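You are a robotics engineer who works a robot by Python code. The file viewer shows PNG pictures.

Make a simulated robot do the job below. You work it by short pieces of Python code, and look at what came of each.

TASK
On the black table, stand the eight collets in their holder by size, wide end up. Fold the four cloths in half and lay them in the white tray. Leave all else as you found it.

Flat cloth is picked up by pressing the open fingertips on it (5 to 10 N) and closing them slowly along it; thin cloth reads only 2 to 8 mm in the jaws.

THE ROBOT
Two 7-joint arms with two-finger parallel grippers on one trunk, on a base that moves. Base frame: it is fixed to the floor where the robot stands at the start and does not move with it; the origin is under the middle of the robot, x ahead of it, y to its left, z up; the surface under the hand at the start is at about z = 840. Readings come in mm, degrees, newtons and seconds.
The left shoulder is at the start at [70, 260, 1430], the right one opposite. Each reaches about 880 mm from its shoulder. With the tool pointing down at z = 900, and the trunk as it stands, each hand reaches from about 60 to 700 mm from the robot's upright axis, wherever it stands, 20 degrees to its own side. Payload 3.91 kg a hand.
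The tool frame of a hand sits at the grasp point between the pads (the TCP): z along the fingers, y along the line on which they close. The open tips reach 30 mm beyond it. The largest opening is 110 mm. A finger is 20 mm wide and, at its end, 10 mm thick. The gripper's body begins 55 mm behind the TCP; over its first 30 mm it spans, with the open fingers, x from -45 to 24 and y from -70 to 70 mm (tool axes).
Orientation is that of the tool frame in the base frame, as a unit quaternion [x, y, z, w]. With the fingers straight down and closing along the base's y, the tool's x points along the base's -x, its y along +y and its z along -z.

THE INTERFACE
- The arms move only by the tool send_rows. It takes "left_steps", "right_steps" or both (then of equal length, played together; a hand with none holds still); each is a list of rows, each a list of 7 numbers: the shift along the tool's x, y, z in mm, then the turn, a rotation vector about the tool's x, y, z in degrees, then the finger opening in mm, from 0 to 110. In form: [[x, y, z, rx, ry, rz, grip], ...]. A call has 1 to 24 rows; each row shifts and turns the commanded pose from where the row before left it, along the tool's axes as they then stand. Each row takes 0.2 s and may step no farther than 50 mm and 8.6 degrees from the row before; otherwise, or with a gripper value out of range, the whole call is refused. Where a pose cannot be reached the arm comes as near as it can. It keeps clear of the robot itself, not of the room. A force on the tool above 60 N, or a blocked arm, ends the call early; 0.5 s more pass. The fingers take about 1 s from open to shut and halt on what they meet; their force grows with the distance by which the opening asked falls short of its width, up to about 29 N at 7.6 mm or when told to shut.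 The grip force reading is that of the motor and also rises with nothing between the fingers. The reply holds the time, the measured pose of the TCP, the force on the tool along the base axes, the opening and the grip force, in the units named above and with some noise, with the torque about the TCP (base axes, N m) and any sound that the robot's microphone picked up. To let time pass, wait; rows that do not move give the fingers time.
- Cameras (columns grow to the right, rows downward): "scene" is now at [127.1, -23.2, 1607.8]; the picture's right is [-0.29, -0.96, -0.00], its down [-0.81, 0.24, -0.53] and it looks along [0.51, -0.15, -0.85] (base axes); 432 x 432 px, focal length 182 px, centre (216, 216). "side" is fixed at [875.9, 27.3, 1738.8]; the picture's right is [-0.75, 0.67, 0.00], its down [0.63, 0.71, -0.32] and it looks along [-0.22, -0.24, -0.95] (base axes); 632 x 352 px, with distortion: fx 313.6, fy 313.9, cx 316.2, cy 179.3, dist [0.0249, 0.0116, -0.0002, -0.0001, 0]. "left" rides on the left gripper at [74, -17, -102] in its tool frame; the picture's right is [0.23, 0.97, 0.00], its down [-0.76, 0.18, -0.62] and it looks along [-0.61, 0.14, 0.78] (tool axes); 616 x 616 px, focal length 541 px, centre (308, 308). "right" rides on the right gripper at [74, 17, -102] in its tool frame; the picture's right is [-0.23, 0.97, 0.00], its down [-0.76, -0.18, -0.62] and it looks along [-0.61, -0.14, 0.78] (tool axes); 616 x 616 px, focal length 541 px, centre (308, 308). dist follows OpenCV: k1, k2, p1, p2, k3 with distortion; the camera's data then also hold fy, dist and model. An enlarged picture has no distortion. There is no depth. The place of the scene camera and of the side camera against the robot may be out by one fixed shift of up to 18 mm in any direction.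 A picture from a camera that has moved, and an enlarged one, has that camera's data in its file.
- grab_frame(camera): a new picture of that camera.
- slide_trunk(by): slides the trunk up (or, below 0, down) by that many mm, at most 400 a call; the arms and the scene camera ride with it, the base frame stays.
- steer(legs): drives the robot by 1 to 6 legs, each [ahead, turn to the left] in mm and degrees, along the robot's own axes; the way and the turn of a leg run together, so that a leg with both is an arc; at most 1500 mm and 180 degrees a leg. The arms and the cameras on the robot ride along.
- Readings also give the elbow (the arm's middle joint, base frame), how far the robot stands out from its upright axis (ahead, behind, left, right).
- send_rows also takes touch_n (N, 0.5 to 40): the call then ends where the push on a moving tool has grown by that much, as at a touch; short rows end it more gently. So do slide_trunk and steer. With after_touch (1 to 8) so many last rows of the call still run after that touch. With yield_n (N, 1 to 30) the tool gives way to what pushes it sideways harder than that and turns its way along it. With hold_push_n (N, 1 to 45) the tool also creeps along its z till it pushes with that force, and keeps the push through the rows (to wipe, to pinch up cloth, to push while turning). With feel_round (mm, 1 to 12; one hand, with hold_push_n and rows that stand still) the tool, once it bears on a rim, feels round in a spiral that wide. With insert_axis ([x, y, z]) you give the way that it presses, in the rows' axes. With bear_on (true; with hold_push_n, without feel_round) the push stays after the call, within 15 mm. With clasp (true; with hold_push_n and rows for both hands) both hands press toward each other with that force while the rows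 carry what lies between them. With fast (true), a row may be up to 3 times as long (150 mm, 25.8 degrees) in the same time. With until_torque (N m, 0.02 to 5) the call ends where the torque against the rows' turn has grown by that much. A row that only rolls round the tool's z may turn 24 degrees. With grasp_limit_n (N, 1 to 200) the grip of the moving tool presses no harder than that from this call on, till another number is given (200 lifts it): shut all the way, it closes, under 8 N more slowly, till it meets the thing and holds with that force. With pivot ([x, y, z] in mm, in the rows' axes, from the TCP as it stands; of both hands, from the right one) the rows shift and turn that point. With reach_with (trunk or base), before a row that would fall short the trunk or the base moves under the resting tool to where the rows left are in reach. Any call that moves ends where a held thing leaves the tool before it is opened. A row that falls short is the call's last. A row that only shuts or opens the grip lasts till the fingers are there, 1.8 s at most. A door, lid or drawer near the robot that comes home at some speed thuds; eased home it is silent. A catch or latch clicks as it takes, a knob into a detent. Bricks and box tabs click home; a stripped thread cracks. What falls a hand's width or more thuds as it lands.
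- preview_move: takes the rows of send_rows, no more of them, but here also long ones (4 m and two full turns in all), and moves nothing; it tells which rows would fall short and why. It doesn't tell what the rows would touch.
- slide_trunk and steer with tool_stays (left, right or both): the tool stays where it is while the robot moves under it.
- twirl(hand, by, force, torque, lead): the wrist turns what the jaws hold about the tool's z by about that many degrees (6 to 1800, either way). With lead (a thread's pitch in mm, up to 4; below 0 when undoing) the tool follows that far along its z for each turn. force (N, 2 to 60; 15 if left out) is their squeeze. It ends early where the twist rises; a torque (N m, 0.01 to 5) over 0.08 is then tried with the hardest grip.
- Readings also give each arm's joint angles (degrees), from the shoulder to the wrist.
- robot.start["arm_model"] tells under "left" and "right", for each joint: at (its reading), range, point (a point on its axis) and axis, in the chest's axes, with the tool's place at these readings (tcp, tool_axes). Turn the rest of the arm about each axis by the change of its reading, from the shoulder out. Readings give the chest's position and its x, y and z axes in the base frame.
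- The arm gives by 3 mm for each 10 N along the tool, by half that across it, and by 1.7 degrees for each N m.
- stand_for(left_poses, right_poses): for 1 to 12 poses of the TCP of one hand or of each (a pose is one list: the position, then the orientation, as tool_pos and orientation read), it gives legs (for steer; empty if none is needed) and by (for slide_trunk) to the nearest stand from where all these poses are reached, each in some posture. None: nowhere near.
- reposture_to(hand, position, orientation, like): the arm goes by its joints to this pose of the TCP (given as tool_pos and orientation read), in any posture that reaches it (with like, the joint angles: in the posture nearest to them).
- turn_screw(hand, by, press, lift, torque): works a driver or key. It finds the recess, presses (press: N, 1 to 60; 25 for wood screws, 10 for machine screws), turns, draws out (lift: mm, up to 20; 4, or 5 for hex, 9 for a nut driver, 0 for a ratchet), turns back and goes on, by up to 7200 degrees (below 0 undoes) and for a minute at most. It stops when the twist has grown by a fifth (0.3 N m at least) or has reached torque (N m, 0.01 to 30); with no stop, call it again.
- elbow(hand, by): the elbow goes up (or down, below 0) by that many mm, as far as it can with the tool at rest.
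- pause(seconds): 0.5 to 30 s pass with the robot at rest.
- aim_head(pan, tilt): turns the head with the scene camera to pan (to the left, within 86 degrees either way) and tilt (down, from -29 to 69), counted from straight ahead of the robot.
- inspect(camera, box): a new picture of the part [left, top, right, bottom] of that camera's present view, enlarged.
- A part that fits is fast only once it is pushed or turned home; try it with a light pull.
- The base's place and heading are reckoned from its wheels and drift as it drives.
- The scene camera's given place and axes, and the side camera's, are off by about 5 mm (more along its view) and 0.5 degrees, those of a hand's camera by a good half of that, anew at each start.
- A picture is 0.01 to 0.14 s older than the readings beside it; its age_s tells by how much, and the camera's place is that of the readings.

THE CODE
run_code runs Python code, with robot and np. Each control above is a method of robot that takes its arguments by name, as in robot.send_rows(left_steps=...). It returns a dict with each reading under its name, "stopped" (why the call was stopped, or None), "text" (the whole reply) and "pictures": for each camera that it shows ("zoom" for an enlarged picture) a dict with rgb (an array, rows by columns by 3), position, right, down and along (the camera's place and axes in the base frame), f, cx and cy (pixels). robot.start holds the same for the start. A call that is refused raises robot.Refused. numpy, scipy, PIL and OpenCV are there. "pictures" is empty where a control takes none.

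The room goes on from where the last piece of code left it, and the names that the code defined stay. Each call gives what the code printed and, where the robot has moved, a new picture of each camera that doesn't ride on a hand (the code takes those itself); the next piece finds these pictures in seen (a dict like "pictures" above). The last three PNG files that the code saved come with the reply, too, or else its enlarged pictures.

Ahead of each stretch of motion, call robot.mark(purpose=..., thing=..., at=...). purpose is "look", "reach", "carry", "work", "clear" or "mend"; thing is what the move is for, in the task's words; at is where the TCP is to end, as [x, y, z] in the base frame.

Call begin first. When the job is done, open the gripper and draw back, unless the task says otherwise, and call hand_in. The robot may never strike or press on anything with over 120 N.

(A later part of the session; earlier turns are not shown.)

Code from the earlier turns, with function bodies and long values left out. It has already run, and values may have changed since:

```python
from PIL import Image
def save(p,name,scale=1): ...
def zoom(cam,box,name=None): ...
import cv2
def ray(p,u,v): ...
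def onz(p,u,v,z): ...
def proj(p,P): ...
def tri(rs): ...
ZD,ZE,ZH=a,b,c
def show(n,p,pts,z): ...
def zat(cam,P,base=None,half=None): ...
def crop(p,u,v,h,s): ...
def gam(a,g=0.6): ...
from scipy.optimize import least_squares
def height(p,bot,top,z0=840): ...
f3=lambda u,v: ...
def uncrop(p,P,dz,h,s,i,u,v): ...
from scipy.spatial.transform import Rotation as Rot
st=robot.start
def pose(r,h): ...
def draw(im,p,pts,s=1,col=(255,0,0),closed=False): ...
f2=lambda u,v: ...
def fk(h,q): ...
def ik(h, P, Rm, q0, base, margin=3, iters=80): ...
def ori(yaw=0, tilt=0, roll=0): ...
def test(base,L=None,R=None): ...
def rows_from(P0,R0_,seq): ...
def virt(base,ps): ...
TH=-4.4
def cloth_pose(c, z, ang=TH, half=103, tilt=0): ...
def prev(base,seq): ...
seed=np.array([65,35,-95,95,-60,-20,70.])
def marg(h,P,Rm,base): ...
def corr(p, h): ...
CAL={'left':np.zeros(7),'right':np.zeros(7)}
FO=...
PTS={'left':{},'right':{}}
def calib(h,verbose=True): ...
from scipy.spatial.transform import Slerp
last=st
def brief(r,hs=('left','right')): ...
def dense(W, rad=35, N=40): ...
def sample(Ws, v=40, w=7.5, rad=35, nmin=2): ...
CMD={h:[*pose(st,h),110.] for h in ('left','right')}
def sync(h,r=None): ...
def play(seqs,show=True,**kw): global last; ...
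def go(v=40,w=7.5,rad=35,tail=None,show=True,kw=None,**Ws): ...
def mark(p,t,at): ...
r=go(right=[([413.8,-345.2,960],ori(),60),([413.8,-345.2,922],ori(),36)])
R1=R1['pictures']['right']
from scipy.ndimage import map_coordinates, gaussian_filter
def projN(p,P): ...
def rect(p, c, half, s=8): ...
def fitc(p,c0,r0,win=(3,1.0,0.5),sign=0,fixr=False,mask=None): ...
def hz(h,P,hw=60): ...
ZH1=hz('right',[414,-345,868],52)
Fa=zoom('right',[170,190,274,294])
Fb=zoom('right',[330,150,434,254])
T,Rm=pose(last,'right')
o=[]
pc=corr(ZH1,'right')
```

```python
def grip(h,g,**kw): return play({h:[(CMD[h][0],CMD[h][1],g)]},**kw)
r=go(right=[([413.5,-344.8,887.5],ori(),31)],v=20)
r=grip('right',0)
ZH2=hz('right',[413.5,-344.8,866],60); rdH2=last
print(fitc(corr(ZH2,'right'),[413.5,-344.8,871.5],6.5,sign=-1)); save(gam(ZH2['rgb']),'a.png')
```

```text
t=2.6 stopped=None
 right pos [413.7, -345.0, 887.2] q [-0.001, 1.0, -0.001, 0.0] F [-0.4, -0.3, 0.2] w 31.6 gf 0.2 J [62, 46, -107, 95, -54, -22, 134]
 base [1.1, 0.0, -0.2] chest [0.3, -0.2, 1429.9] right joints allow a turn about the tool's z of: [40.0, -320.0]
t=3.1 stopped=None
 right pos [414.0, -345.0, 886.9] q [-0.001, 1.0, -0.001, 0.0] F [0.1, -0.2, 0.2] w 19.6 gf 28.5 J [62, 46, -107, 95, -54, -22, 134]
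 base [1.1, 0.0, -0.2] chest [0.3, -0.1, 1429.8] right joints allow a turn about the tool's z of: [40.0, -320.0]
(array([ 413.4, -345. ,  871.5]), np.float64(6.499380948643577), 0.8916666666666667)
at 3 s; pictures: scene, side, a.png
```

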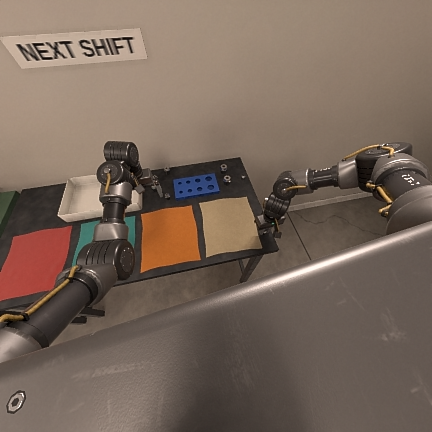

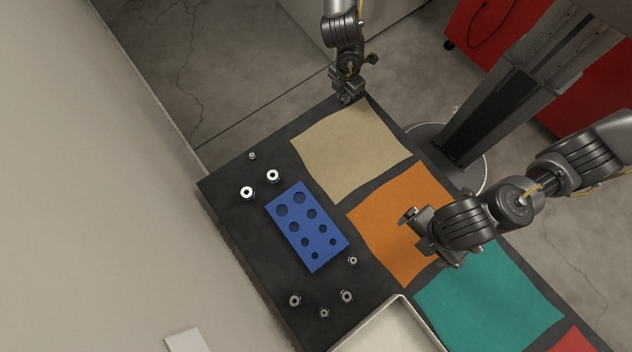

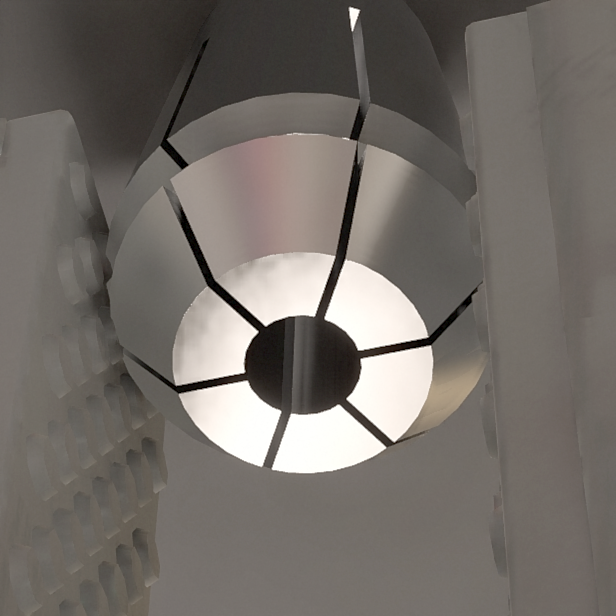

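```python
mark('carry','smallest collet',[813,-30,893])
r=go(right=[([413.5,-344.8,950],ori(),0),([470,-326,1000],ori(),0)])
ZH3=hz('right',pose(last,'right')[0]+[0,0,-21],60)
def inhand(z,rd,h='right',ztop=15.5,rt=6.5):
    T,Rm=pose(rd,h); c,rr,q=fitc(corr(z,h),T+[0,0,-ztop],rt,sign=-1); return (c-T).round(2).tolist(),round(rr,2),q
print(inhand(ZH2,rdH2),inhand(ZH3,last))
PL=np.array([348,203,1060.]); RL=ori(-104.4)
q,e,el=ik('left',PL,RL,seed,(0,0,0,1430),margin=20); print(q,e,el)
mark('reach','cloths',PL)
r=robot.reposture_to(hand='left',position=PL.tolist(),orientation=RL.as_quat().tolist(),like=q.tolist()); last=r; brief(r); CMD['left']=[PL,RL,110.]
print(r['stands out'])
```

```text
t=4.6 stopped=None
 right pos [469.6, -325.9, 999.8] q [-0.001, 1.0, -0.001, -0.001] F [0.0, 0.2, -0.3] w 19.6 gf 28.6 J [76, 45, -104, 100, -69, -14, 144]
 base [1.1, 0.0, -0.2] chest [-0.0, -0.4, 1429.7] right joints allow a turn about the tool's z of: [30.0, -320.0]
([-0.51, -0.02, -15.5], np.float64(6.5), 0.8916666666666667) ([-0.55, -0.05, -15.5], np.float64(6.5), 0.8583333333333333)
[  91.    25.4 -121.2  124.   -64.   -10.    80.3] 31.518481173832406 [423.1 398.9  -9.7]
t=8.1 stopped=None
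 left pos [348.0, 203.8, 1059.5] q [0.789, 0.614, -0.001, 0.0] F [-0.1, 0.1, 0.4] w 110.0 gf 0.2 J [91, 27, -120, 134, -67, -19, 88]
 right pos [470.1, -326.0, 1000.3] q [-0.001, 1.0, -0.001, 0.0] F [0.0, -0.2, -0.2] w 19.6 gf 29.5 J [77, 45, -104, 101, -69, -14, 144]
 base [1.1, 0.0, -0.2] chest [0.3, -0.1, 1428.2] 
[550.0, 280.0, 480.0, 580.0]
at 8 s; pictures: scene, side, 110_zoom.png
```

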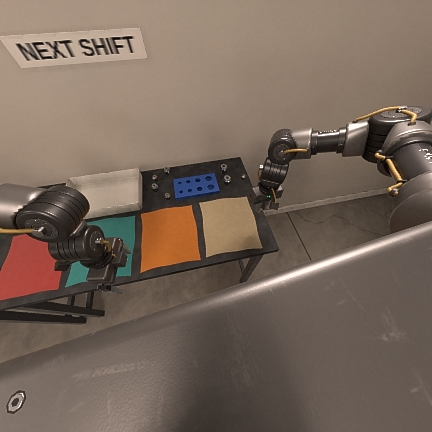

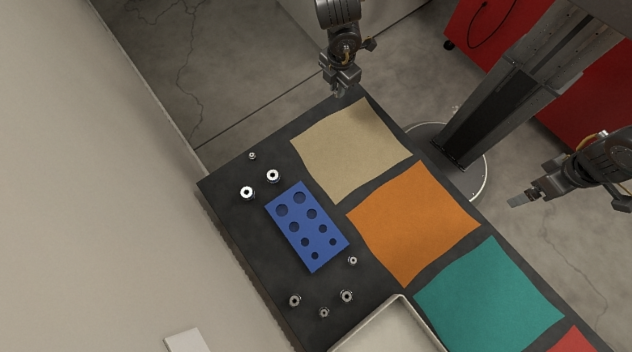

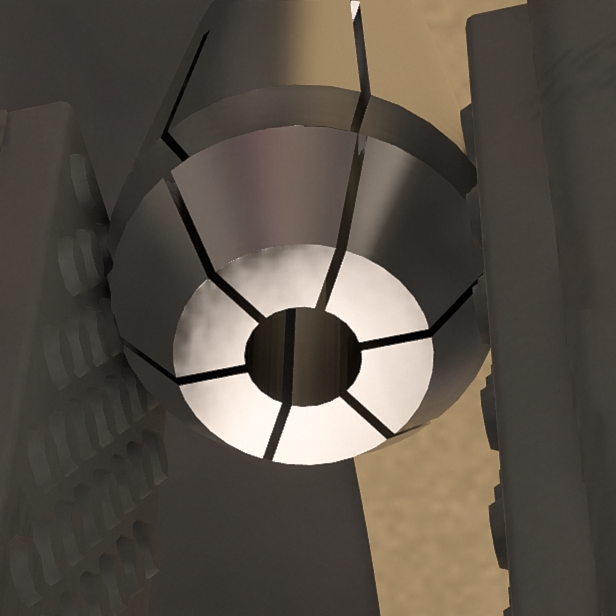

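```python
S1=seen['side'];C1=seen['scene']
Zk1=zoom('scene',[0,160,150,310],'a.png'); Zk2=zoom('side',[400,215,632,352],'b.png')
L1=robot.grab_frame(camera='left')['pictures']['left']; save(L1,'c.png')
Zk3=zoom('scene',[130,150,290,310]); Zk4=zoom('side',[280,85,500,300])
def blob_corners(p,mask,z=842):
    # outline of the biggest blob on the plane z
    cs,_=cv2.findContours(mask.astype(np.uint8),cv2.RETR_EXTERNAL,cv2.CHAIN_APPROX_NONE); c=max(cs,key=cv2.contourArea)[:,0]
    return np.array([onz(p,u,v,z)[:2] for u,v in c])
def cmask(rgb,name):
    hsv=cv2.cvtColor(cv2.GaussianBlur(rgb,(3,3),0),cv2.COLOR_RGB2HSV).astype(int); H,S,V=hsv[...,0],hsv[...,1],hsv[...,2]
    m={'tan':(H>=12)&(H<=28)&(S>65)&(S<140)&(V>105),'orange':(H>=8)&(H<=20)&(S>150)&(V>90),'teal':(H>70)&(H<100)&(S>70)&(V>50),'red':((H<6)|(H>172))&(S>130)&(V>80)}[name]
    return cv2.morphologyEx(m.astype(np.uint8),cv2.MORPH_OPEN,np.ones((3,3)))
def corners(O,ang=TH):
    Rz=Rot.from_euler('z',ang,degrees=True).as_matrix()[:2,:2]; Q=O@Rz
    return np.array([O[(Q@d).argmax()] for d in ([1,1],[1,-1],[-1,-1],[-1,1])])  # far-left, far-right, near-right, near-left
for n,p in (('tan',Zk3),('tan',Zk4),('orange',Zk3),('orange',Zk4),('teal',Zk2)):
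    print(n,corners(blob_corners(p,cmask(p['rgb'],n))).round(1).tolist())
```

```text
tan [[685.3, -99.2], [651.1, -348.9], [363.7, -307.1], [395.0, -59.1]]
tan [[681.3, -110.6], [644.6, -354.3], [362.4, -309.2], [397.1, -66.3]]
orange [[701.3, 192.9], [679.0, -54.7], [390.1, -29.7], [410.4, 220.0]]
orange [[701.7, 181.0], [677.2, -62.8], [392.7, -32.2], [413.5, 208.3]]
teal [[725.5, 366.0], [699.5, 215.0], [412.3, 252.9], [441.0, 499.7]]
at 8 s; pictures: a.png, b.png, c.png
```

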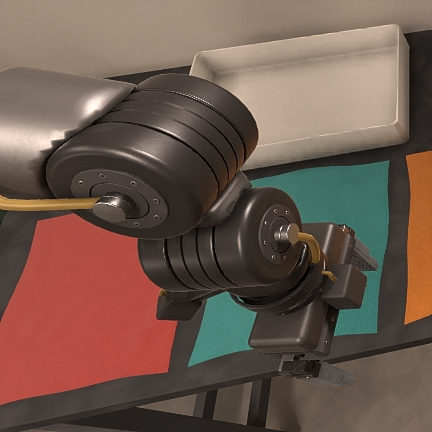

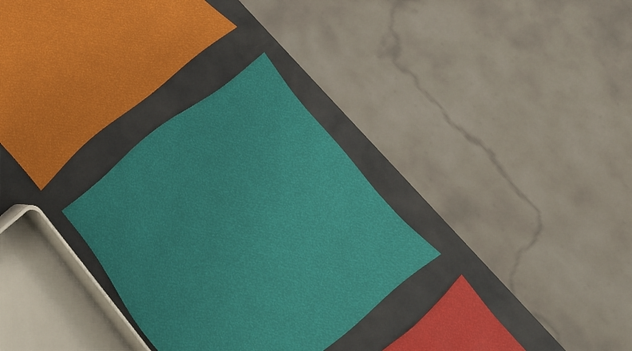

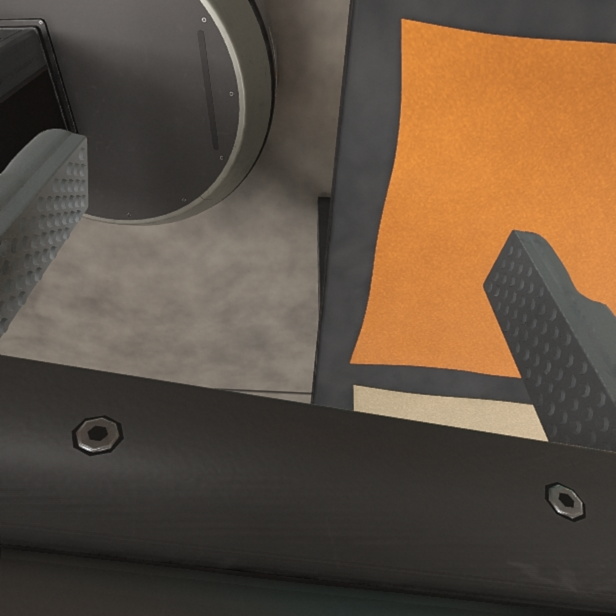

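```python
Lc=corr(L1,'left'); print('edge',onz(Lc,351,0,840),onz(Lc,314,403,840),'orange near',onz(Lc,402,19,842),onz(Lc,350,363,842),'tan',onz(Lc,353,385,842))
print('scene teal',[onz(Zk1,*q,842)[:2] for q in [(389,160),(376,332),(188,367)]],'red',onz(Zk1,168,372,842)[:2])
def endpose(legs,x,y,h):
    for s,t in legs:
        for i in range(100): h+=t/200; x+=s/100*np.cos(np.radians(h)); y+=s/100*np.sin(np.radians(h)); h+=t/200
    return np.array([x,y,h])
b0=last['robot x, y, heading']
s=least_squares(lambda x:endpose([[60,x[0]],[x[1],0],[70,x[2]]],*b0)-[240,200,10],[45,200,-35]); legs=[[60,round(s.x[0],1)],[round(s.x[1],1),0],[70,round(s.x[2],1)]]; print(legs)
mark('carry','smallest collet',[813,-30,893])
r=robot.steer(legs=[[float(a),float(b)] for a,b in legs]); last=r; brief(r); sync('left');sync('right')
R2=robot.grab_frame(camera='right')['pictures']['right']; save(R2,'a.png')
```

```text
edge [372.6 223.6 840. ] [350.2 -86.  840. ] orange near [399.4 214.8 842. ] [380.  -35.6 842. ] tan [383.3 -61.5 842. ]
scene teal [array([699.3, 224.2]), array([407.8, 259.7]), array([433.3, 510.6])] red [434.2 536. ]
[[60, np.float64(48.8)], [np.float64(190.2), 0], [70, np.float64(-38.6)]]
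t=13.9 stopped=None
 left pos [555.2, 447.9, 1059.5] q [0.74, 0.672, -0.001, 0.001] F [-0.2, -0.1, 0.2] w 110.0 gf 0.1 J [91, 27, -120, 134, -67, -19, 88]
 right pos [758.6, -55.6, 1000.4] q [-0.079, 0.997, 0.0, 0.001] F [-0.1, 0.0, -0.4] w 19.6 gf 28.8 J [76, 45, -103, 101, -69, -14, 144]
 base [240.5, 189.3, 9.1] chest [243.3, 192.5, 1428.2]
at 14 s; pictures: scene, side, a.png
```

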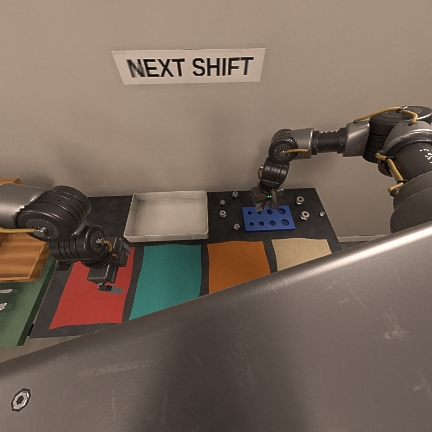

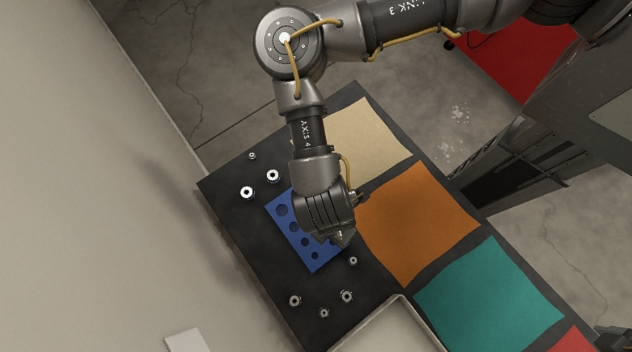

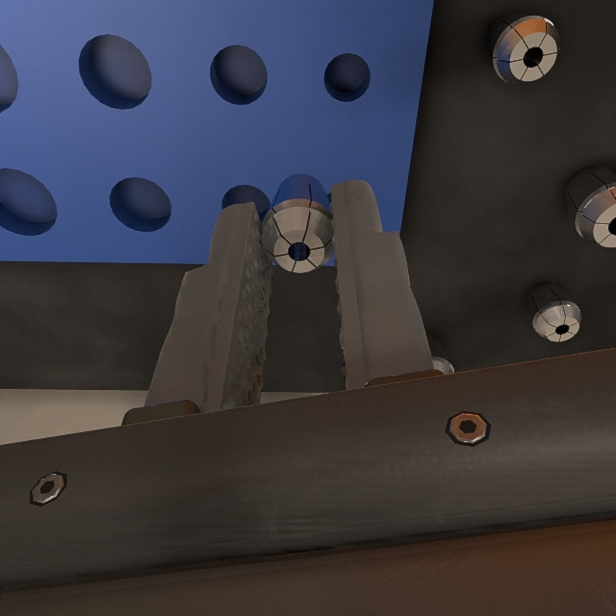

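```python
Rc=corr(R2,'right'); HOLE={}
hr={1:9.85,2:12.2,3:15.15,4:18.5}
hp={('n',1):(347,77),('n',2):(238,74),('n',3):(115,71),('f',2):(140,204),('f',3):(24,202)}
obs2={}
for k,(u,v) in hp.items():
    c0=onz(Rc,u,v,861); z=hz('right',c0,55); c,rr,q=fitc(corr(z,'right'),c0,hr[k[1]]); print(k,c.round(2).tolist(),round(rr,2),q); HOLE[k]=c; PTS['right'].setdefault(k,[]).append((z,*proj(corr(z,'right'),c)))
COL={}
for k,(u,v),zt,rt in (('D',(534,56),874,9),('F',(562,329),874,9)):
    c0=onz(Rc,u,v,zt); z=hz('right',c0,55); c,rr,q=fitc(corr(z,'right'),c0,rt,sign=-1); print(k,c.round(2).tolist(),round(rr,2),q); COL[k]=c; PTS['right'].setdefault(k,[]).append((z,*proj(corr(z,'right'),c)))
# holder layout from the scene picture, fitted to these holes
lay={('f',4):(817.5,-185.9),('n',4):(754.8,-181),('f',3):(822.2,-125.5),('n',3):(759.4,-121),('f',2):(826,-73),('n',2):(763.5,-68.4),('f',1):(829.7,-26.9),('n',1):(767.5,-22.2)}
def rigid(A,B):
    A=np.array(A,float)[:,:2];B=np.array(B,float)[:,:2];a=A.mean(0);b=B.mean(0);Hm=(A-a).T@(B-b); t=np.arctan2(Hm[0,1]-Hm[1,0],Hm[0,0]+Hm[1,1]); Rr=np.array([[np.cos(t),-np.sin(t)],[np.sin(t),np.cos(t)]])
    f=lambda P:(np.array(P,float)[...,:2]-a)@Rr.T+b
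    return f,np.degrees(t),np.linalg.norm(f(A)-B,axis=1)
f,t,e=rigid([lay[k] for k in HOLE],[HOLE[k] for k in HOLE]); print(t,e); HEST={k:f(v) for k,v in lay.items()}; print(HEST)
print('wall foot/table back edge',onz(Rc,20,389,840),onz(Rc,300,392,840))
```

```text
('n', 1) [751.59, -36.16, 861.0] 9.93 0.9916666666666667
('n', 2) [747.6, -82.05, 861.0] 12.18 0.9916666666666667
('n', 3) [743.09, -133.93, 861.0] 15.08 1.0
('f', 2) [801.87, -139.44, 861.0] 12.04 0.4
('f', 3) [800.65, -195.98, 861.0] 15.16 0.3416666666666667
D [744.95, 36.46, 874.0] 8.98 0.8833333333333333
F [889.84, 79.93, 874.0] 8.99 0.7583333333333333
-17.629705106110013 [24.4 15.3 17.7 19.9 29.2]
{('f', 4): array([ 765.9, -225.5]), ('n', 4): array([ 707.6, -201.9]), ('f', 3): array([ 788.7, -169.4]), ('n', 3): array([ 730.2, -146.1]), ('f', 2): array([ 808.2, -120.5]), ('n', 2): array([750. , -97.2]), ('f', 1): array([825.7, -77.7]), ('n', 1): array([767.8, -54.4])}
wall foot/table back edge [ 950.9 -268.8  840. ] [967.4 -72.8 840. ]
at 14 s; pictures: 130_zoom.png, 132_zoom.png, 134_zoom.png
```

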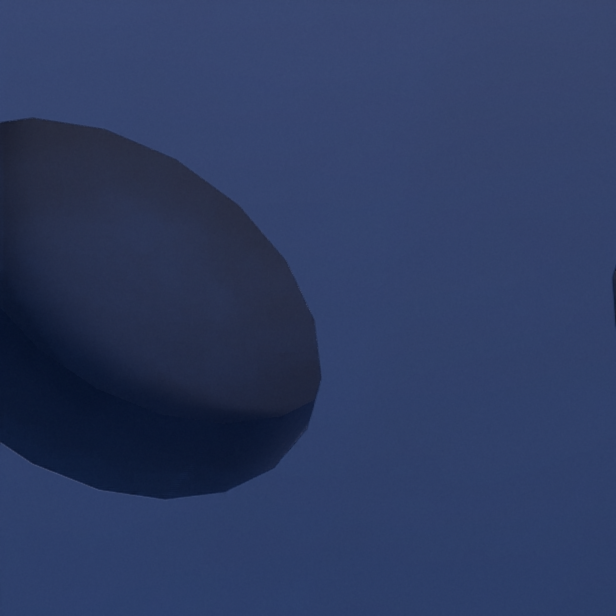

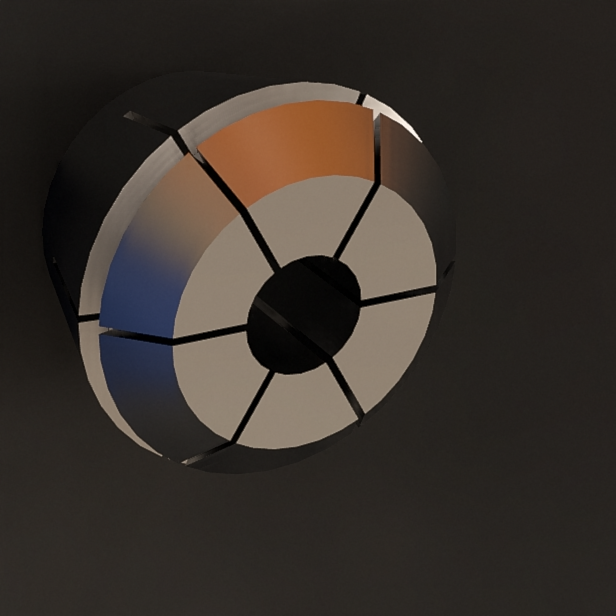

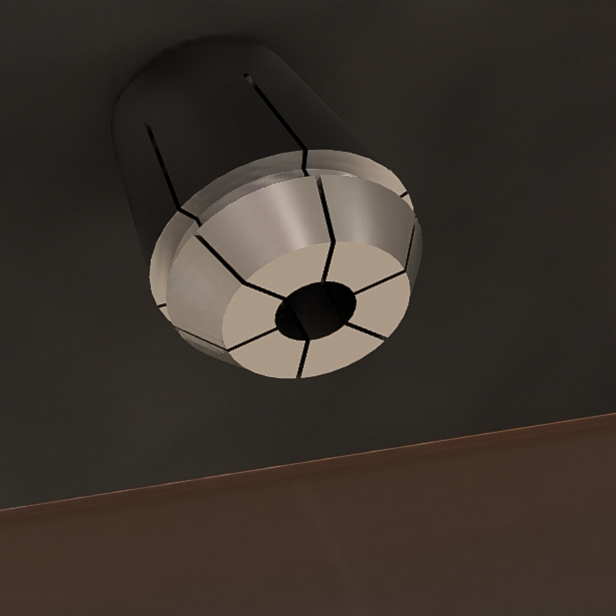

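```python
for k in (('f',2),('f',3)): HOLE.pop(k); PTS['right'].pop(k)
c0=onz(Rc,140,204,861); z=hz('right',c0,55); c,rr,q=fitc(corr(z,'right'),c0,hr[3]); print(c,rr,q); HOLE['f',3]=c; PTS['right']['f',3]=[(z,*proj(corr(z,'right'),c))]
f,t,e=rigid([lay[k] for k in HOLE],[HOLE[k] for k in HOLE]); print(t,e); HEST={k:f(v) for k,v in lay.items()}
YW=9.0
tgt=HOLE['n',1][:2]+0.55*np.array([np.cos(np.radians(YW)),np.sin(np.radians(YW))])
mark('carry','smallest collet',[*tgt,893])
r=go(right=[([*tgt,965],ori(YW),0),([*tgt,940],ori(YW),0)])
R3=robot.grab_frame(camera='right')['pictures']['right']; save(R3,'a.png')
def see(k,c0,r0,sign=0,add=True,hw=None):
    p=corr(robot.grab_frame(camera='right')['pictures']['right'],'right'); d=np.linalg.norm(np.array(c0)-p['position'])
    u,v=proj(p,c0)
    if not(10<u<606 and 10<v<395-(u-308)*0.15): print(k,'out of view'); return None
    z=hz('right',c0,hw or max(52,int(541*(r0+7)/d))); c,rr,q=fitc(corr(z,'right'),c0,r0,sign=sign); print(k,c.round(2).tolist(),'r',round(rr,2),'q',round(q,2),'d',(c-c0).round(2)[:2].tolist())
    if add and q>0.6: PTS['right'].setdefault(k,[]).append((z,*proj(corr(z,'right'),c)))
    return c,rr,q,z
for k in (('n',1),('n',2)): see(k,HOLE[k],hr[k[1]])
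see('D',COL['D'],9,-1)
print(inhand(hz('right',pose(last,'right')[0]+[0,0,-21],60),last))
```

```text
[ 805.  -139.4  861. ] 15.050874406788168 1.0
-0.5197451982333473 [0.5 0.3 0.6 0.5]
t=14.9 stopped=None
 right pos [752.5, -36.8, 939.0] q [-0.079, 0.997, 0.001, 0.0] F [-0.2, 0.1, -0.2] w 19.6 gf 28.7 J [69, 40, -104, 94, -63, -17, 141]
 base [240.4, 189.3, 9.2] chest [243.9, 191.5, 1428.2] right joints allow a turn about the tool's z of: [30.0, -320.0]
('n', 1) [751.58, -36.0, 861.0] r 9.96 q 0.86 d [-0.02, 0.16]
('n', 2) [747.57, -81.98, 861.0] r 12.22 q 1.0 d [-0.03, 0.07]
D [744.79, 36.77, 874.0] r 8.99 q 0.9 d [-0.16, 0.31]
([-0.32, -0.12, -15.5], np.float64(6.49), 0.75)
at 15 s; pictures: scene, side, a.png
```

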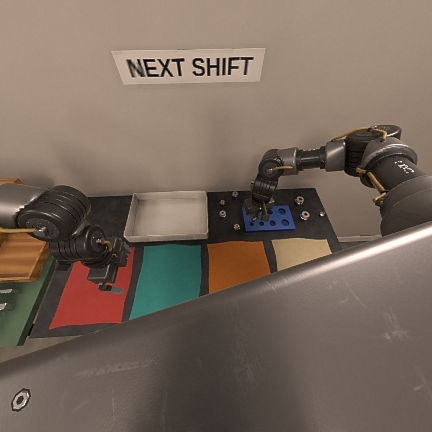

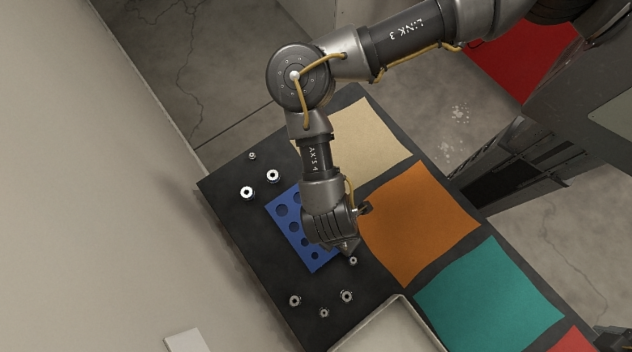

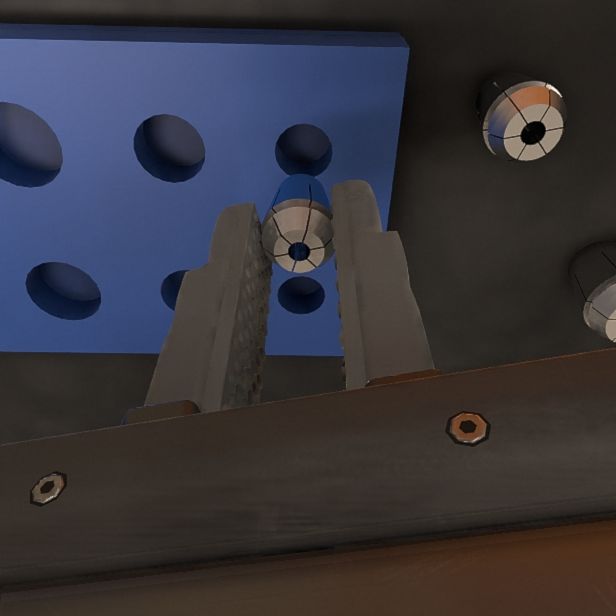

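```python
for k in (('f',1),('f',3),('n',3)):
    o=see(k,np.r_[HOLE.get(k,HEST[k])[:2],861],hr[k[1]])
    if o and o[2]>0.7: HOLE[k]=o[0]
CMD['right'][0]=pose(last,'right')[0]
tgt=np.array([751.58,-36.0])+[0.4,0.1]
r=go(right=[([*tgt,925],ori(YW),0),([*tgt,891.5],ori(YW),0)],v=8,rad=8,kw=dict(touch_n=3))
save(gam(hz('right',[751.6,-36,868],90)['rgb'],0.7),'a.png')
```

```text
('f', 1) [813.62, -41.43, 861.0] r 9.94 q 1.0 d [-0.27, -0.46]
('f', 3) [805.12, -139.47, 861.0] r 15.08 q 1.0 d [0.12, -0.1]
('n', 3) [743.03, -134.01, 861.0] r 15.13 q 0.63 d [-0.06, -0.08]
t=17.6 stopped=stopped in row 7 (right hand): the force on the tool changed by as much as was asked; the commanded pose now lies on the row's line, as far along as the tool got
 right pos [752.3, -35.3, 894.9] q [-0.079, 0.997, 0.001, 0.0] F [0.0, 0.2, 0.3] w 19.6 gf 29.3 J [65, 38, -106, 87, -57, -18, 136]
 base [240.4, 189.3, 9.2] chest [244.1, 191.9, 1428.4] right joints allow a turn about the tool's z of: [40.0, -320.0] | stopped in row 7 (right hand): the force on the tool changed by as much as was asked; the commanded pose now lies on the row's line, as far along as the tool got
at 18 s; pictures: scene, side, a.png
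```

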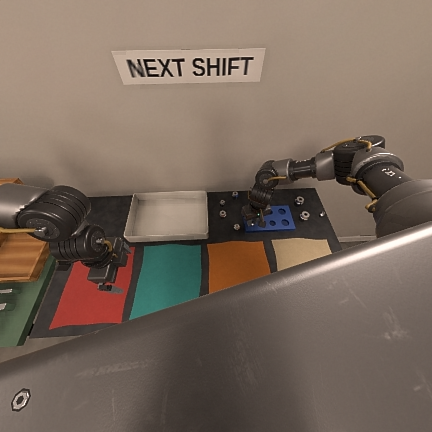

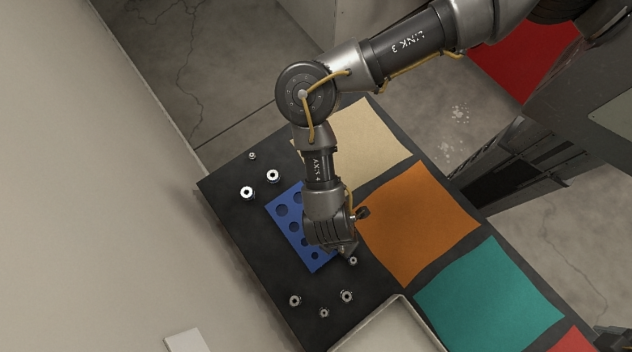

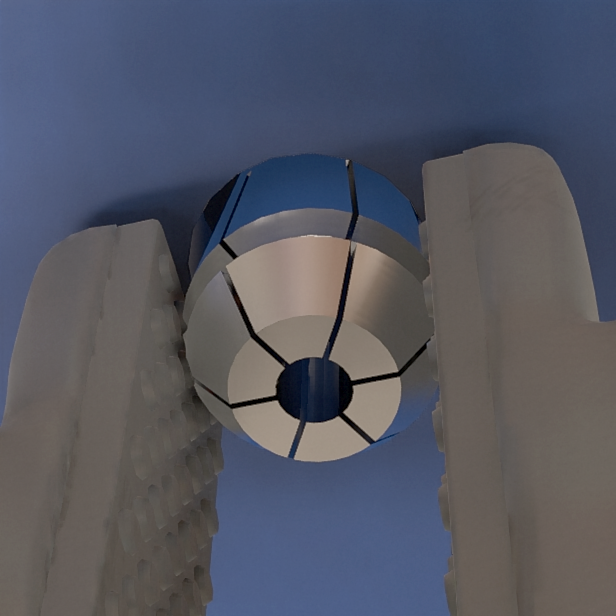

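```python
SZ={1:dict(d=21,H=31.5,ring=22.5,below=5),2:dict(d=26,H=34,ring=24,below=6.5),3:dict(d=33,H=40,ring=28,below=8.5),4:dict(d=41,H=46,ring=32,below=11)}
size={'H':1,'C':1,'D':2,'F':2,'E':3,'G':3,'A':4,'B':4}
NAME={1:'smallest collet',2:'second smallest collet',3:'second largest collet',4:'largest collet'}
def gpose(k,xy,Rm,floor=840):
    s=SZ[size[k]]; return np.array([xy[0],xy[1],floor+s['ring']])-Rm.apply([0,0,30-s['below']])
def release_and_approach(prev,k,Rm,zc=930):
    s=SZ[size[k]]; op=SZ[size[prev]]['d']+9
    P,R0_,_=CMD['right']; mark('clear',NAME[size[prev]],[P[0],P[1],zc]); grip('right',op,show=False)
    G=gpose(k,COL[k],Rm); mark('reach',NAME[size[k]],G)
    hov=G+[0,0,38]
    return go(right=[([P[0],P[1],zc+8],R0_,op),([hov[0],hov[1],max(zc+8,hov[2]+15)],Rm,s['d']+14),(hov,Rm,s['d']+14)],rad=22)
COL['D']=np.array([744.8,36.8,874])
RD=ori(20)
r=release_and_approach('H','D',RD)
o=see('D',COL['D'],9,-1); o2=see('Hin',np.r_[HOLE['n',1][:2],878.5],6.5,-1)
save(robot.grab_frame(camera='right')['pictures']['right'],'a.png')
print(CMD['right'][0]-pose(last,'right')[0])
```

```text
t=19.9 stopped=None
 right pos [744.2, 36.6, 925.6] q [-0.174, 0.985, 0.0, 0.0] F [0.4, -0.2, 0.5] w 40.4 gf 0.0 J [69, 30, -106, 91, -64, -18, 138]
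 base [240.4, 189.3, 9.1] chest [243.7, 190.9, 1428.4] right joints allow a turn about the tool's z of: [40.0, -320.0]
D [747.88, 38.7, 874.0] r 8.94 q 0.36 d [3.08, 1.9]
Hin [751.91, -35.54, 878.5] r 6.54 q 0.9 d [0.32, 0.62]
[ 0.6  0.2 -0.1]
at 20 s; pictures: scene, side, a.png
```

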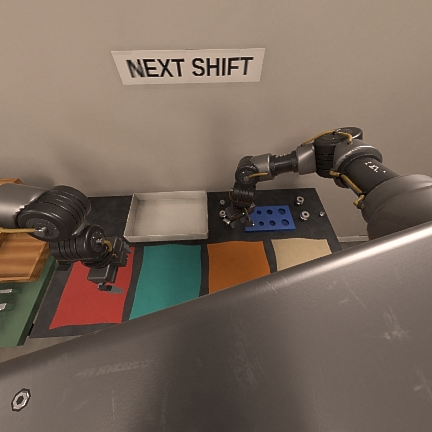

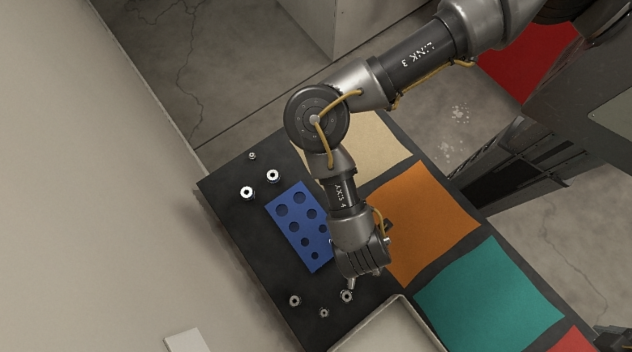

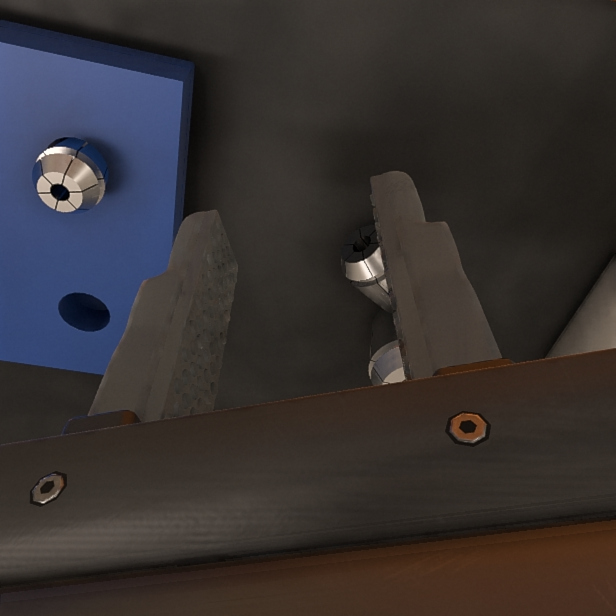

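```python
W=[(np.array([752.3,-35.3,894.9]),ori(9),30),([752.3,-35.3,938],ori(9),30),([744.8,36.8,940.5],RD,40),([744.8,36.8,925.5],RD,40)]
for P,Rm,g in sample({'right':W},40,7.5,22)['right']: print(P,Rm.as_quat(),g)
print(last['text'])
za=zoom('side',[300,245,405,325],'a.png'); zb=zoom('right',[300,200,440,400],'b.png'); zc=zoom('scene',[200,180,272,252],'c.png')
```

```text
[752.3 -35.3 911.9] [-0.1  1.   0.   0. ] 30.0
[751.1 -24.  936.6] [-0.1  1.   0.   0. ] 31.159154541237697
[748.    5.8 939.4] [-0.1  1.   0.   0. ] 35.70732536279124
[745.1  33.4 938.4] [-0.2  1.   0.   0. ] 40.0
[744.8  36.8 925.5] [-0.2  1.   0.   0. ] 40.0
clock: 19.9
left_tool_pos: [555.6, 446.7, 1059.9]
left_orientation: [0.74, 0.673, 0.0, 0.0]
left_contact_force: [0.0, 0.0, 0.0]
left_wrist_torque: [0.0, 0.01, 0.01]
left_width: 110.0
left_grasp_force: 0.1
left_joint angles: [90.7, 26.9, -119.6, 133.5, -67.3, -19.2, 88.0]
left_elbow: [594.0, 660.0, 1417.0]
right_tool_pos: [744.2, 36.6, 925.6]
right_orientation: [-0.174, 0.985, 0.0, 0.0]
right_contact_force: [0.4, -0.2, 0.5]
right_wrist_torque: [-0.01, 0.04, 0.0]
right_width: 40.4
right_grasp_force: 0.0
right_joint angles: [69.0, 30.0, -105.9, 90.7, -63.5, -18.4, 138.0]
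right_elbow: [692.0, -165.0, 1298.0]
right joints allow a turn about the tool's z of: [40.0, -320.0]
trunk travel left (down, up): [-939.0, 1.0]
robot x, y, heading: [240.4, 189.3, 9.1]
stands out: [550.0, 280.0, 480.0, 500.0]
chest position: [243.7, 190.9, 1428.4]
chest axes: [[0.9876, 0.1572, 0.0001], [-0.1572, 0.9876, 0.0008], [0.0001, -0.0008, 1.0]]
head pan, tilt: [-16.6, 58.1]
at 20 s; pictures: a.png, b.png, c.png
```

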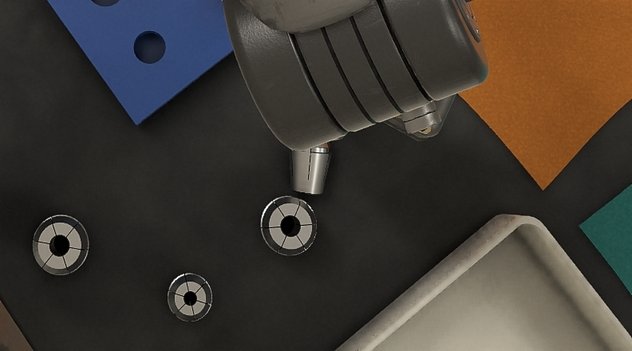

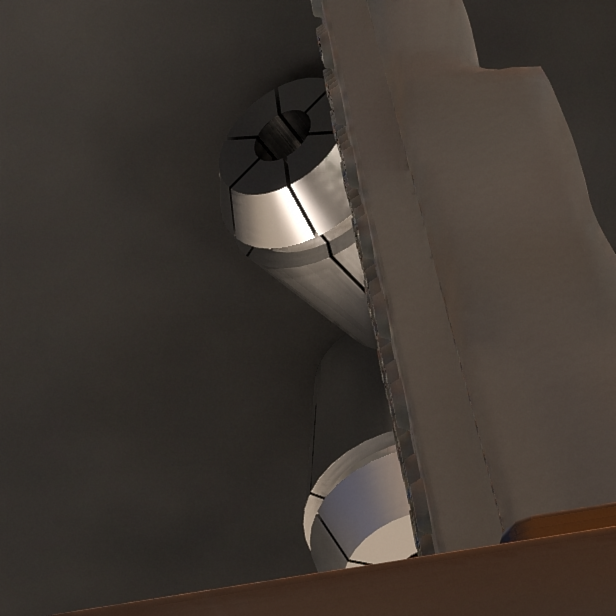

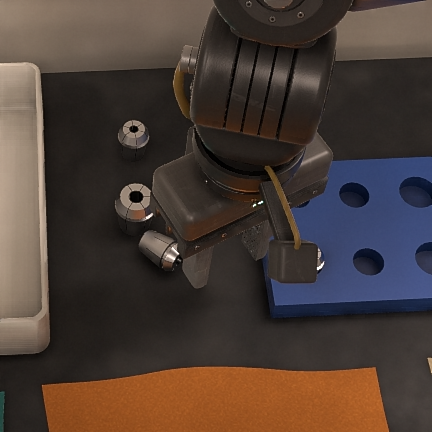

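```python
import os,glob
fs=sorted(glob.glob('*.png'),key=os.path.getmtime); print(fs[-45:])
```

```text
['a.png', 'b.png', 'c.png']
at 20 s; pictures: none, as the robot has not moved
```

```python
zbc=corr(zb,'right'); hd=onz(zbc,282.5,135,854.4); print('head',hd)
# side camera -> robot frame, by F and hole f1
Fs=onz(za,190.5,298,874); f1s=onz(za,149.5,47,861); print(Fs[:2]-COL['F'][:2], f1s[:2]-HOLE['f',1][:2])
off=((Fs[:2]-COL['F'][:2])+(f1s[:2]-HOLE['f',1][:2]))/2
print('E',onz(za,290,226,880)[:2]-off,'G',onz(za,59,245,880)[:2]-off)
zd=zoom('side',[335,268,365,305]); 
im=gam(cv2.resize(zd['rgb'],None,fx=3,fy=3,interpolation=cv2.INTER_CUBIC)).copy()
def lying(hd,ang,s=SZ[2]):
    u=Rot.from_euler('z',ang,degrees=True).apply([np.cos(np.radians(8)),0,-np.sin(np.radians(8))]); a=np.cross(u,[0,0,1]);a/=np.linalg.norm(a);b=np.cross(u,a)
    t=np.linspace(0,2*np.pi,60)[:,None]; R_=s['d']/2
    return [hd+u*d+r*(np.cos(t)*a+np.sin(t)*b) for d,r in ((0,R_-4),(s['H']-s['ring'],R_),(s['H'],R_-0.1405*s['ring']))],u
tl=onz(za,307.5,192,849.7)[:2]-off; ang=np.degrees(np.arctan2(*(tl-hd[:2])[::-1])); print('tail',tl,ang,np.linalg.norm(tl-hd[:2]))
cs,u=lying(hd,ang); im2=gam(zb['rgb']).copy()
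for c in cs: draw(im,zd,c+np.r_[off,0],3); draw(im2,zbc,c)
Image.fromarray(im).save('a.png'); Image.fromarray(im2).resize((1232,1232)).save('b.png')
```

```text
head [772.9  62.4 854.4]
[12.1  6.8] [11.6  6.4]
E [821.   89.6] G [927.6   8.3]
tail [798.3  85.1] 41.82132630435015 33.99960275742603
at 20 s; pictures: a.png, b.png
```

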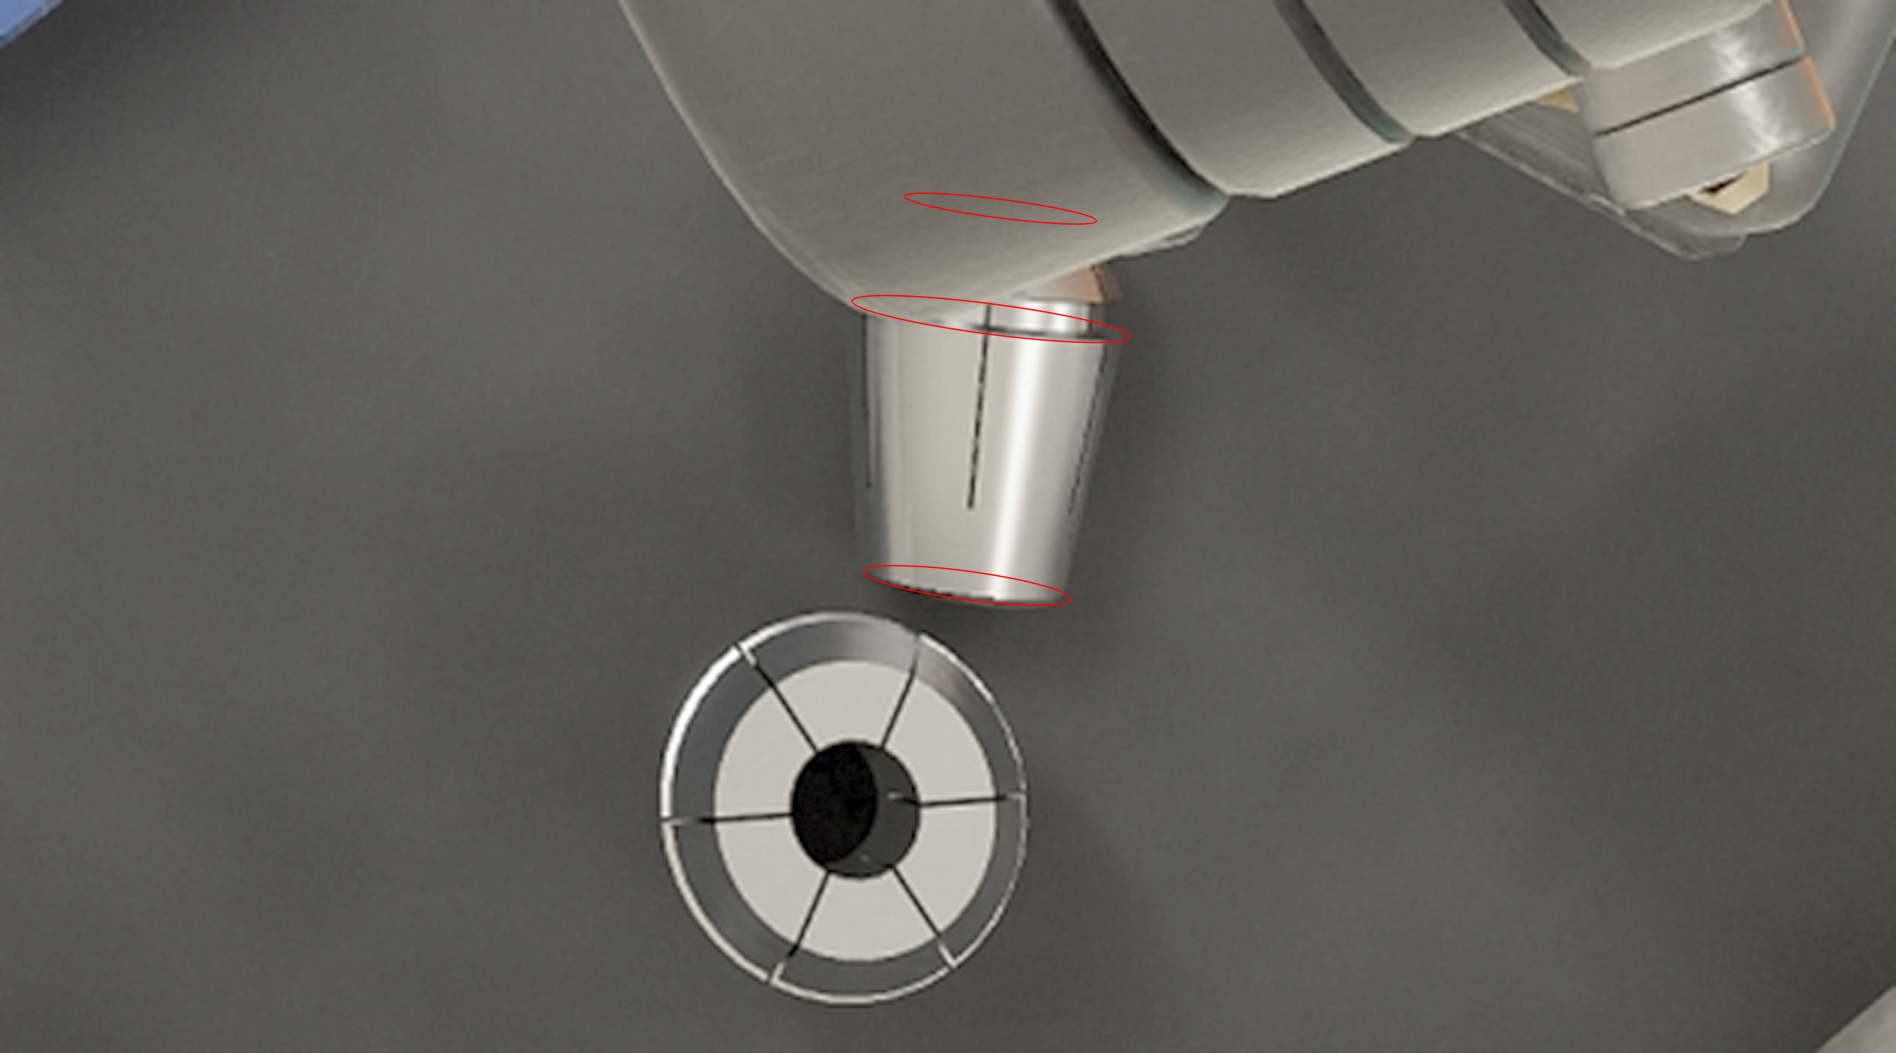

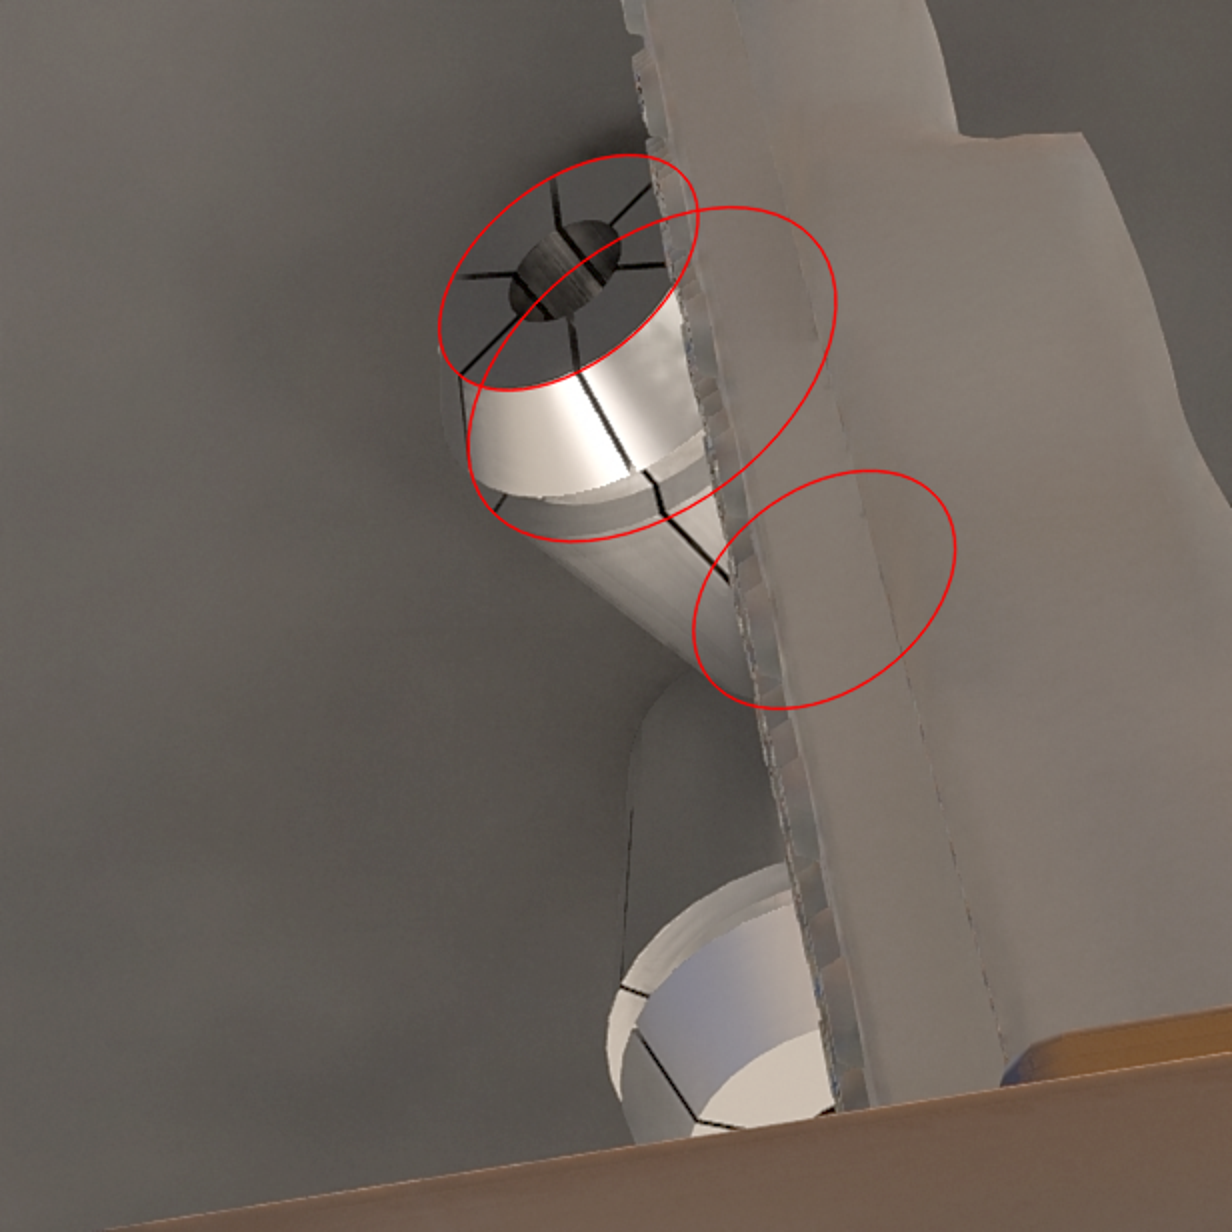

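```python
BASE=(243.7,190.9,9.1,1428.4)
ang=42.3; cs,u=lying(hd,ang); ring=hd+10*u; TL=42
Rg=ori(ang,TL); Gp=ring-Rg.apply([0,0,24.5]); print(ring,Gp)
qn=last['right_joint angles']; print(ik('right',Gp,Rg,qn,BASE))
for yw in (42,10,-5,-25,90,130,175):
    Rf=ori(yw,TL-82); Pf=np.r_[HOLE['n',2][:2],873]-Rf.apply([0,0,24.5]); m=marg('right',Pf,Rf,BASE)
    seq=[(Gp-Rg.apply([0,0,35]),Rg,44),(Gp,Rg,44),(Gp+[0,0,60],Rg,0),((Gp+Pf)/2+[0,0,70],ori((ang+yw)/2,TL-41),0),(Pf+[0,0,50],Rf,0),(Pf,Rf,0)]
    print(yw,m[0],m[1].round(),robot.preview_move(right_steps=rows_from(*CMD['right'][:2],seq))['text'])
```

```text
[780.3  69.1 853. ] [768.1  58.  871.2]
(array([  52.4,   40.7, -115.3,   91.7,    9.5,  -27.8,   76.7]), np.float64(0.18522120615931453), array([ 303.4, -485.5, -196.5]))
42 -1 [ 65.  35. -95.  95. -60. -20.  70.] right hand would fall short: row 6 (row 6: joint 3, 5 at its end (1 is at the shoulder); short by 14.0 mm and 0.0 degrees; another posture of the arm reaches the last pose; with reach_with the robot looks for a place from which the rows are in reach)
10 -1 [ 65.  35. -95.  95. -60. -20.  70.] right hand would fall short: row 6 (row 6: joint 3 at its end (1 is at the shoulder); short by 48.0 mm and 2.0 degrees; another posture of the arm reaches the last pose; with reach_with the robot looks for a place from which the rows are in reach)
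-5 -1 [ 65.  35. -95.  95. -60. -20.  70.] right hand would fall short: row 6 (row 6: joint 3 at its end (1 is at the shoulder); short by 47.0 mm and 1.0 degrees; another posture of the arm reaches the last pose; with reach_with the robot looks for a place from which the rows are in reach)
-25 2 [  66.   18. -145.   29.  -53.   69.  148.] every row is in reach
90 8 [  71.    7. -139.   68.  -76.   -8.   82.] every row is in reach
130 8 [  70.   14. -138.   90.  -75.  -44.   65.] every row is in reach
175 26 [  52.   50. -121.  105.   18.  -63.  -74.] every row is in reach
at 20 s; pictures: scene, side
```

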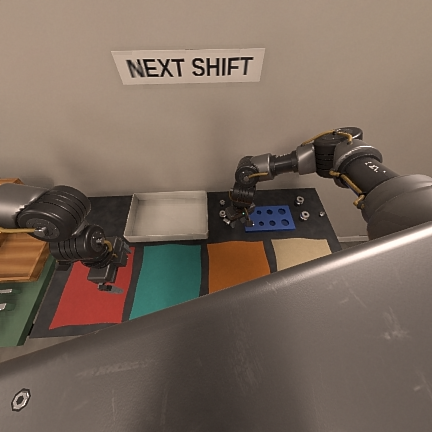

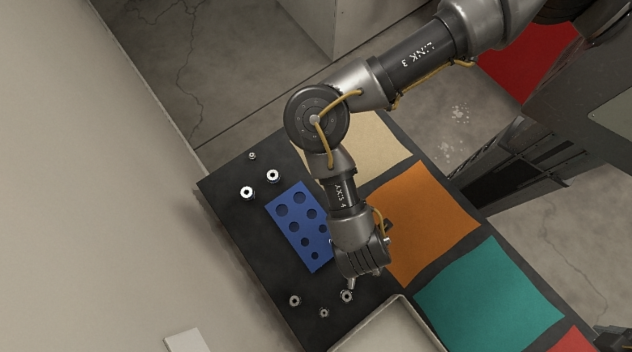

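```python
mark('mend','fallen collet',Gp)
r=go(right=[(Gp-Rg.apply([0,0,36]),Rg,42)],w=6.5)
save(robot.grab_frame(camera='right')['pictures']['right'],'a.png')
ze=hz('right',ring,80); im=gam(ze['rgb']).copy()
for c in cs: draw(im,corr(ze,'right'),c)
Image.fromarray(im).resize((1232,1232)).save('b.png')
zoom('scene',[190,180,280,270],'c.png');
print(CMD['right'][0]-pose(last,'right')[0])
```

```text
t=22.2 stopped=None
 right pos [750.4, 41.6, 897.4] q [-0.336, 0.871, 0.13, 0.333] F [0.5, -0.5, -0.1] w 40.4 gf 0.0 J [51, 46, -112, 100, 8, -30, 73]
 base [240.4, 189.3, 9.2] chest [243.8, 192.0, 1429.0] right joints allow a turn about the tool's z of: [110.0, -260.0]
[-0.1  0.2  0.6]
at 22 s; pictures: scene, side, a.png, b.png, c.png
```

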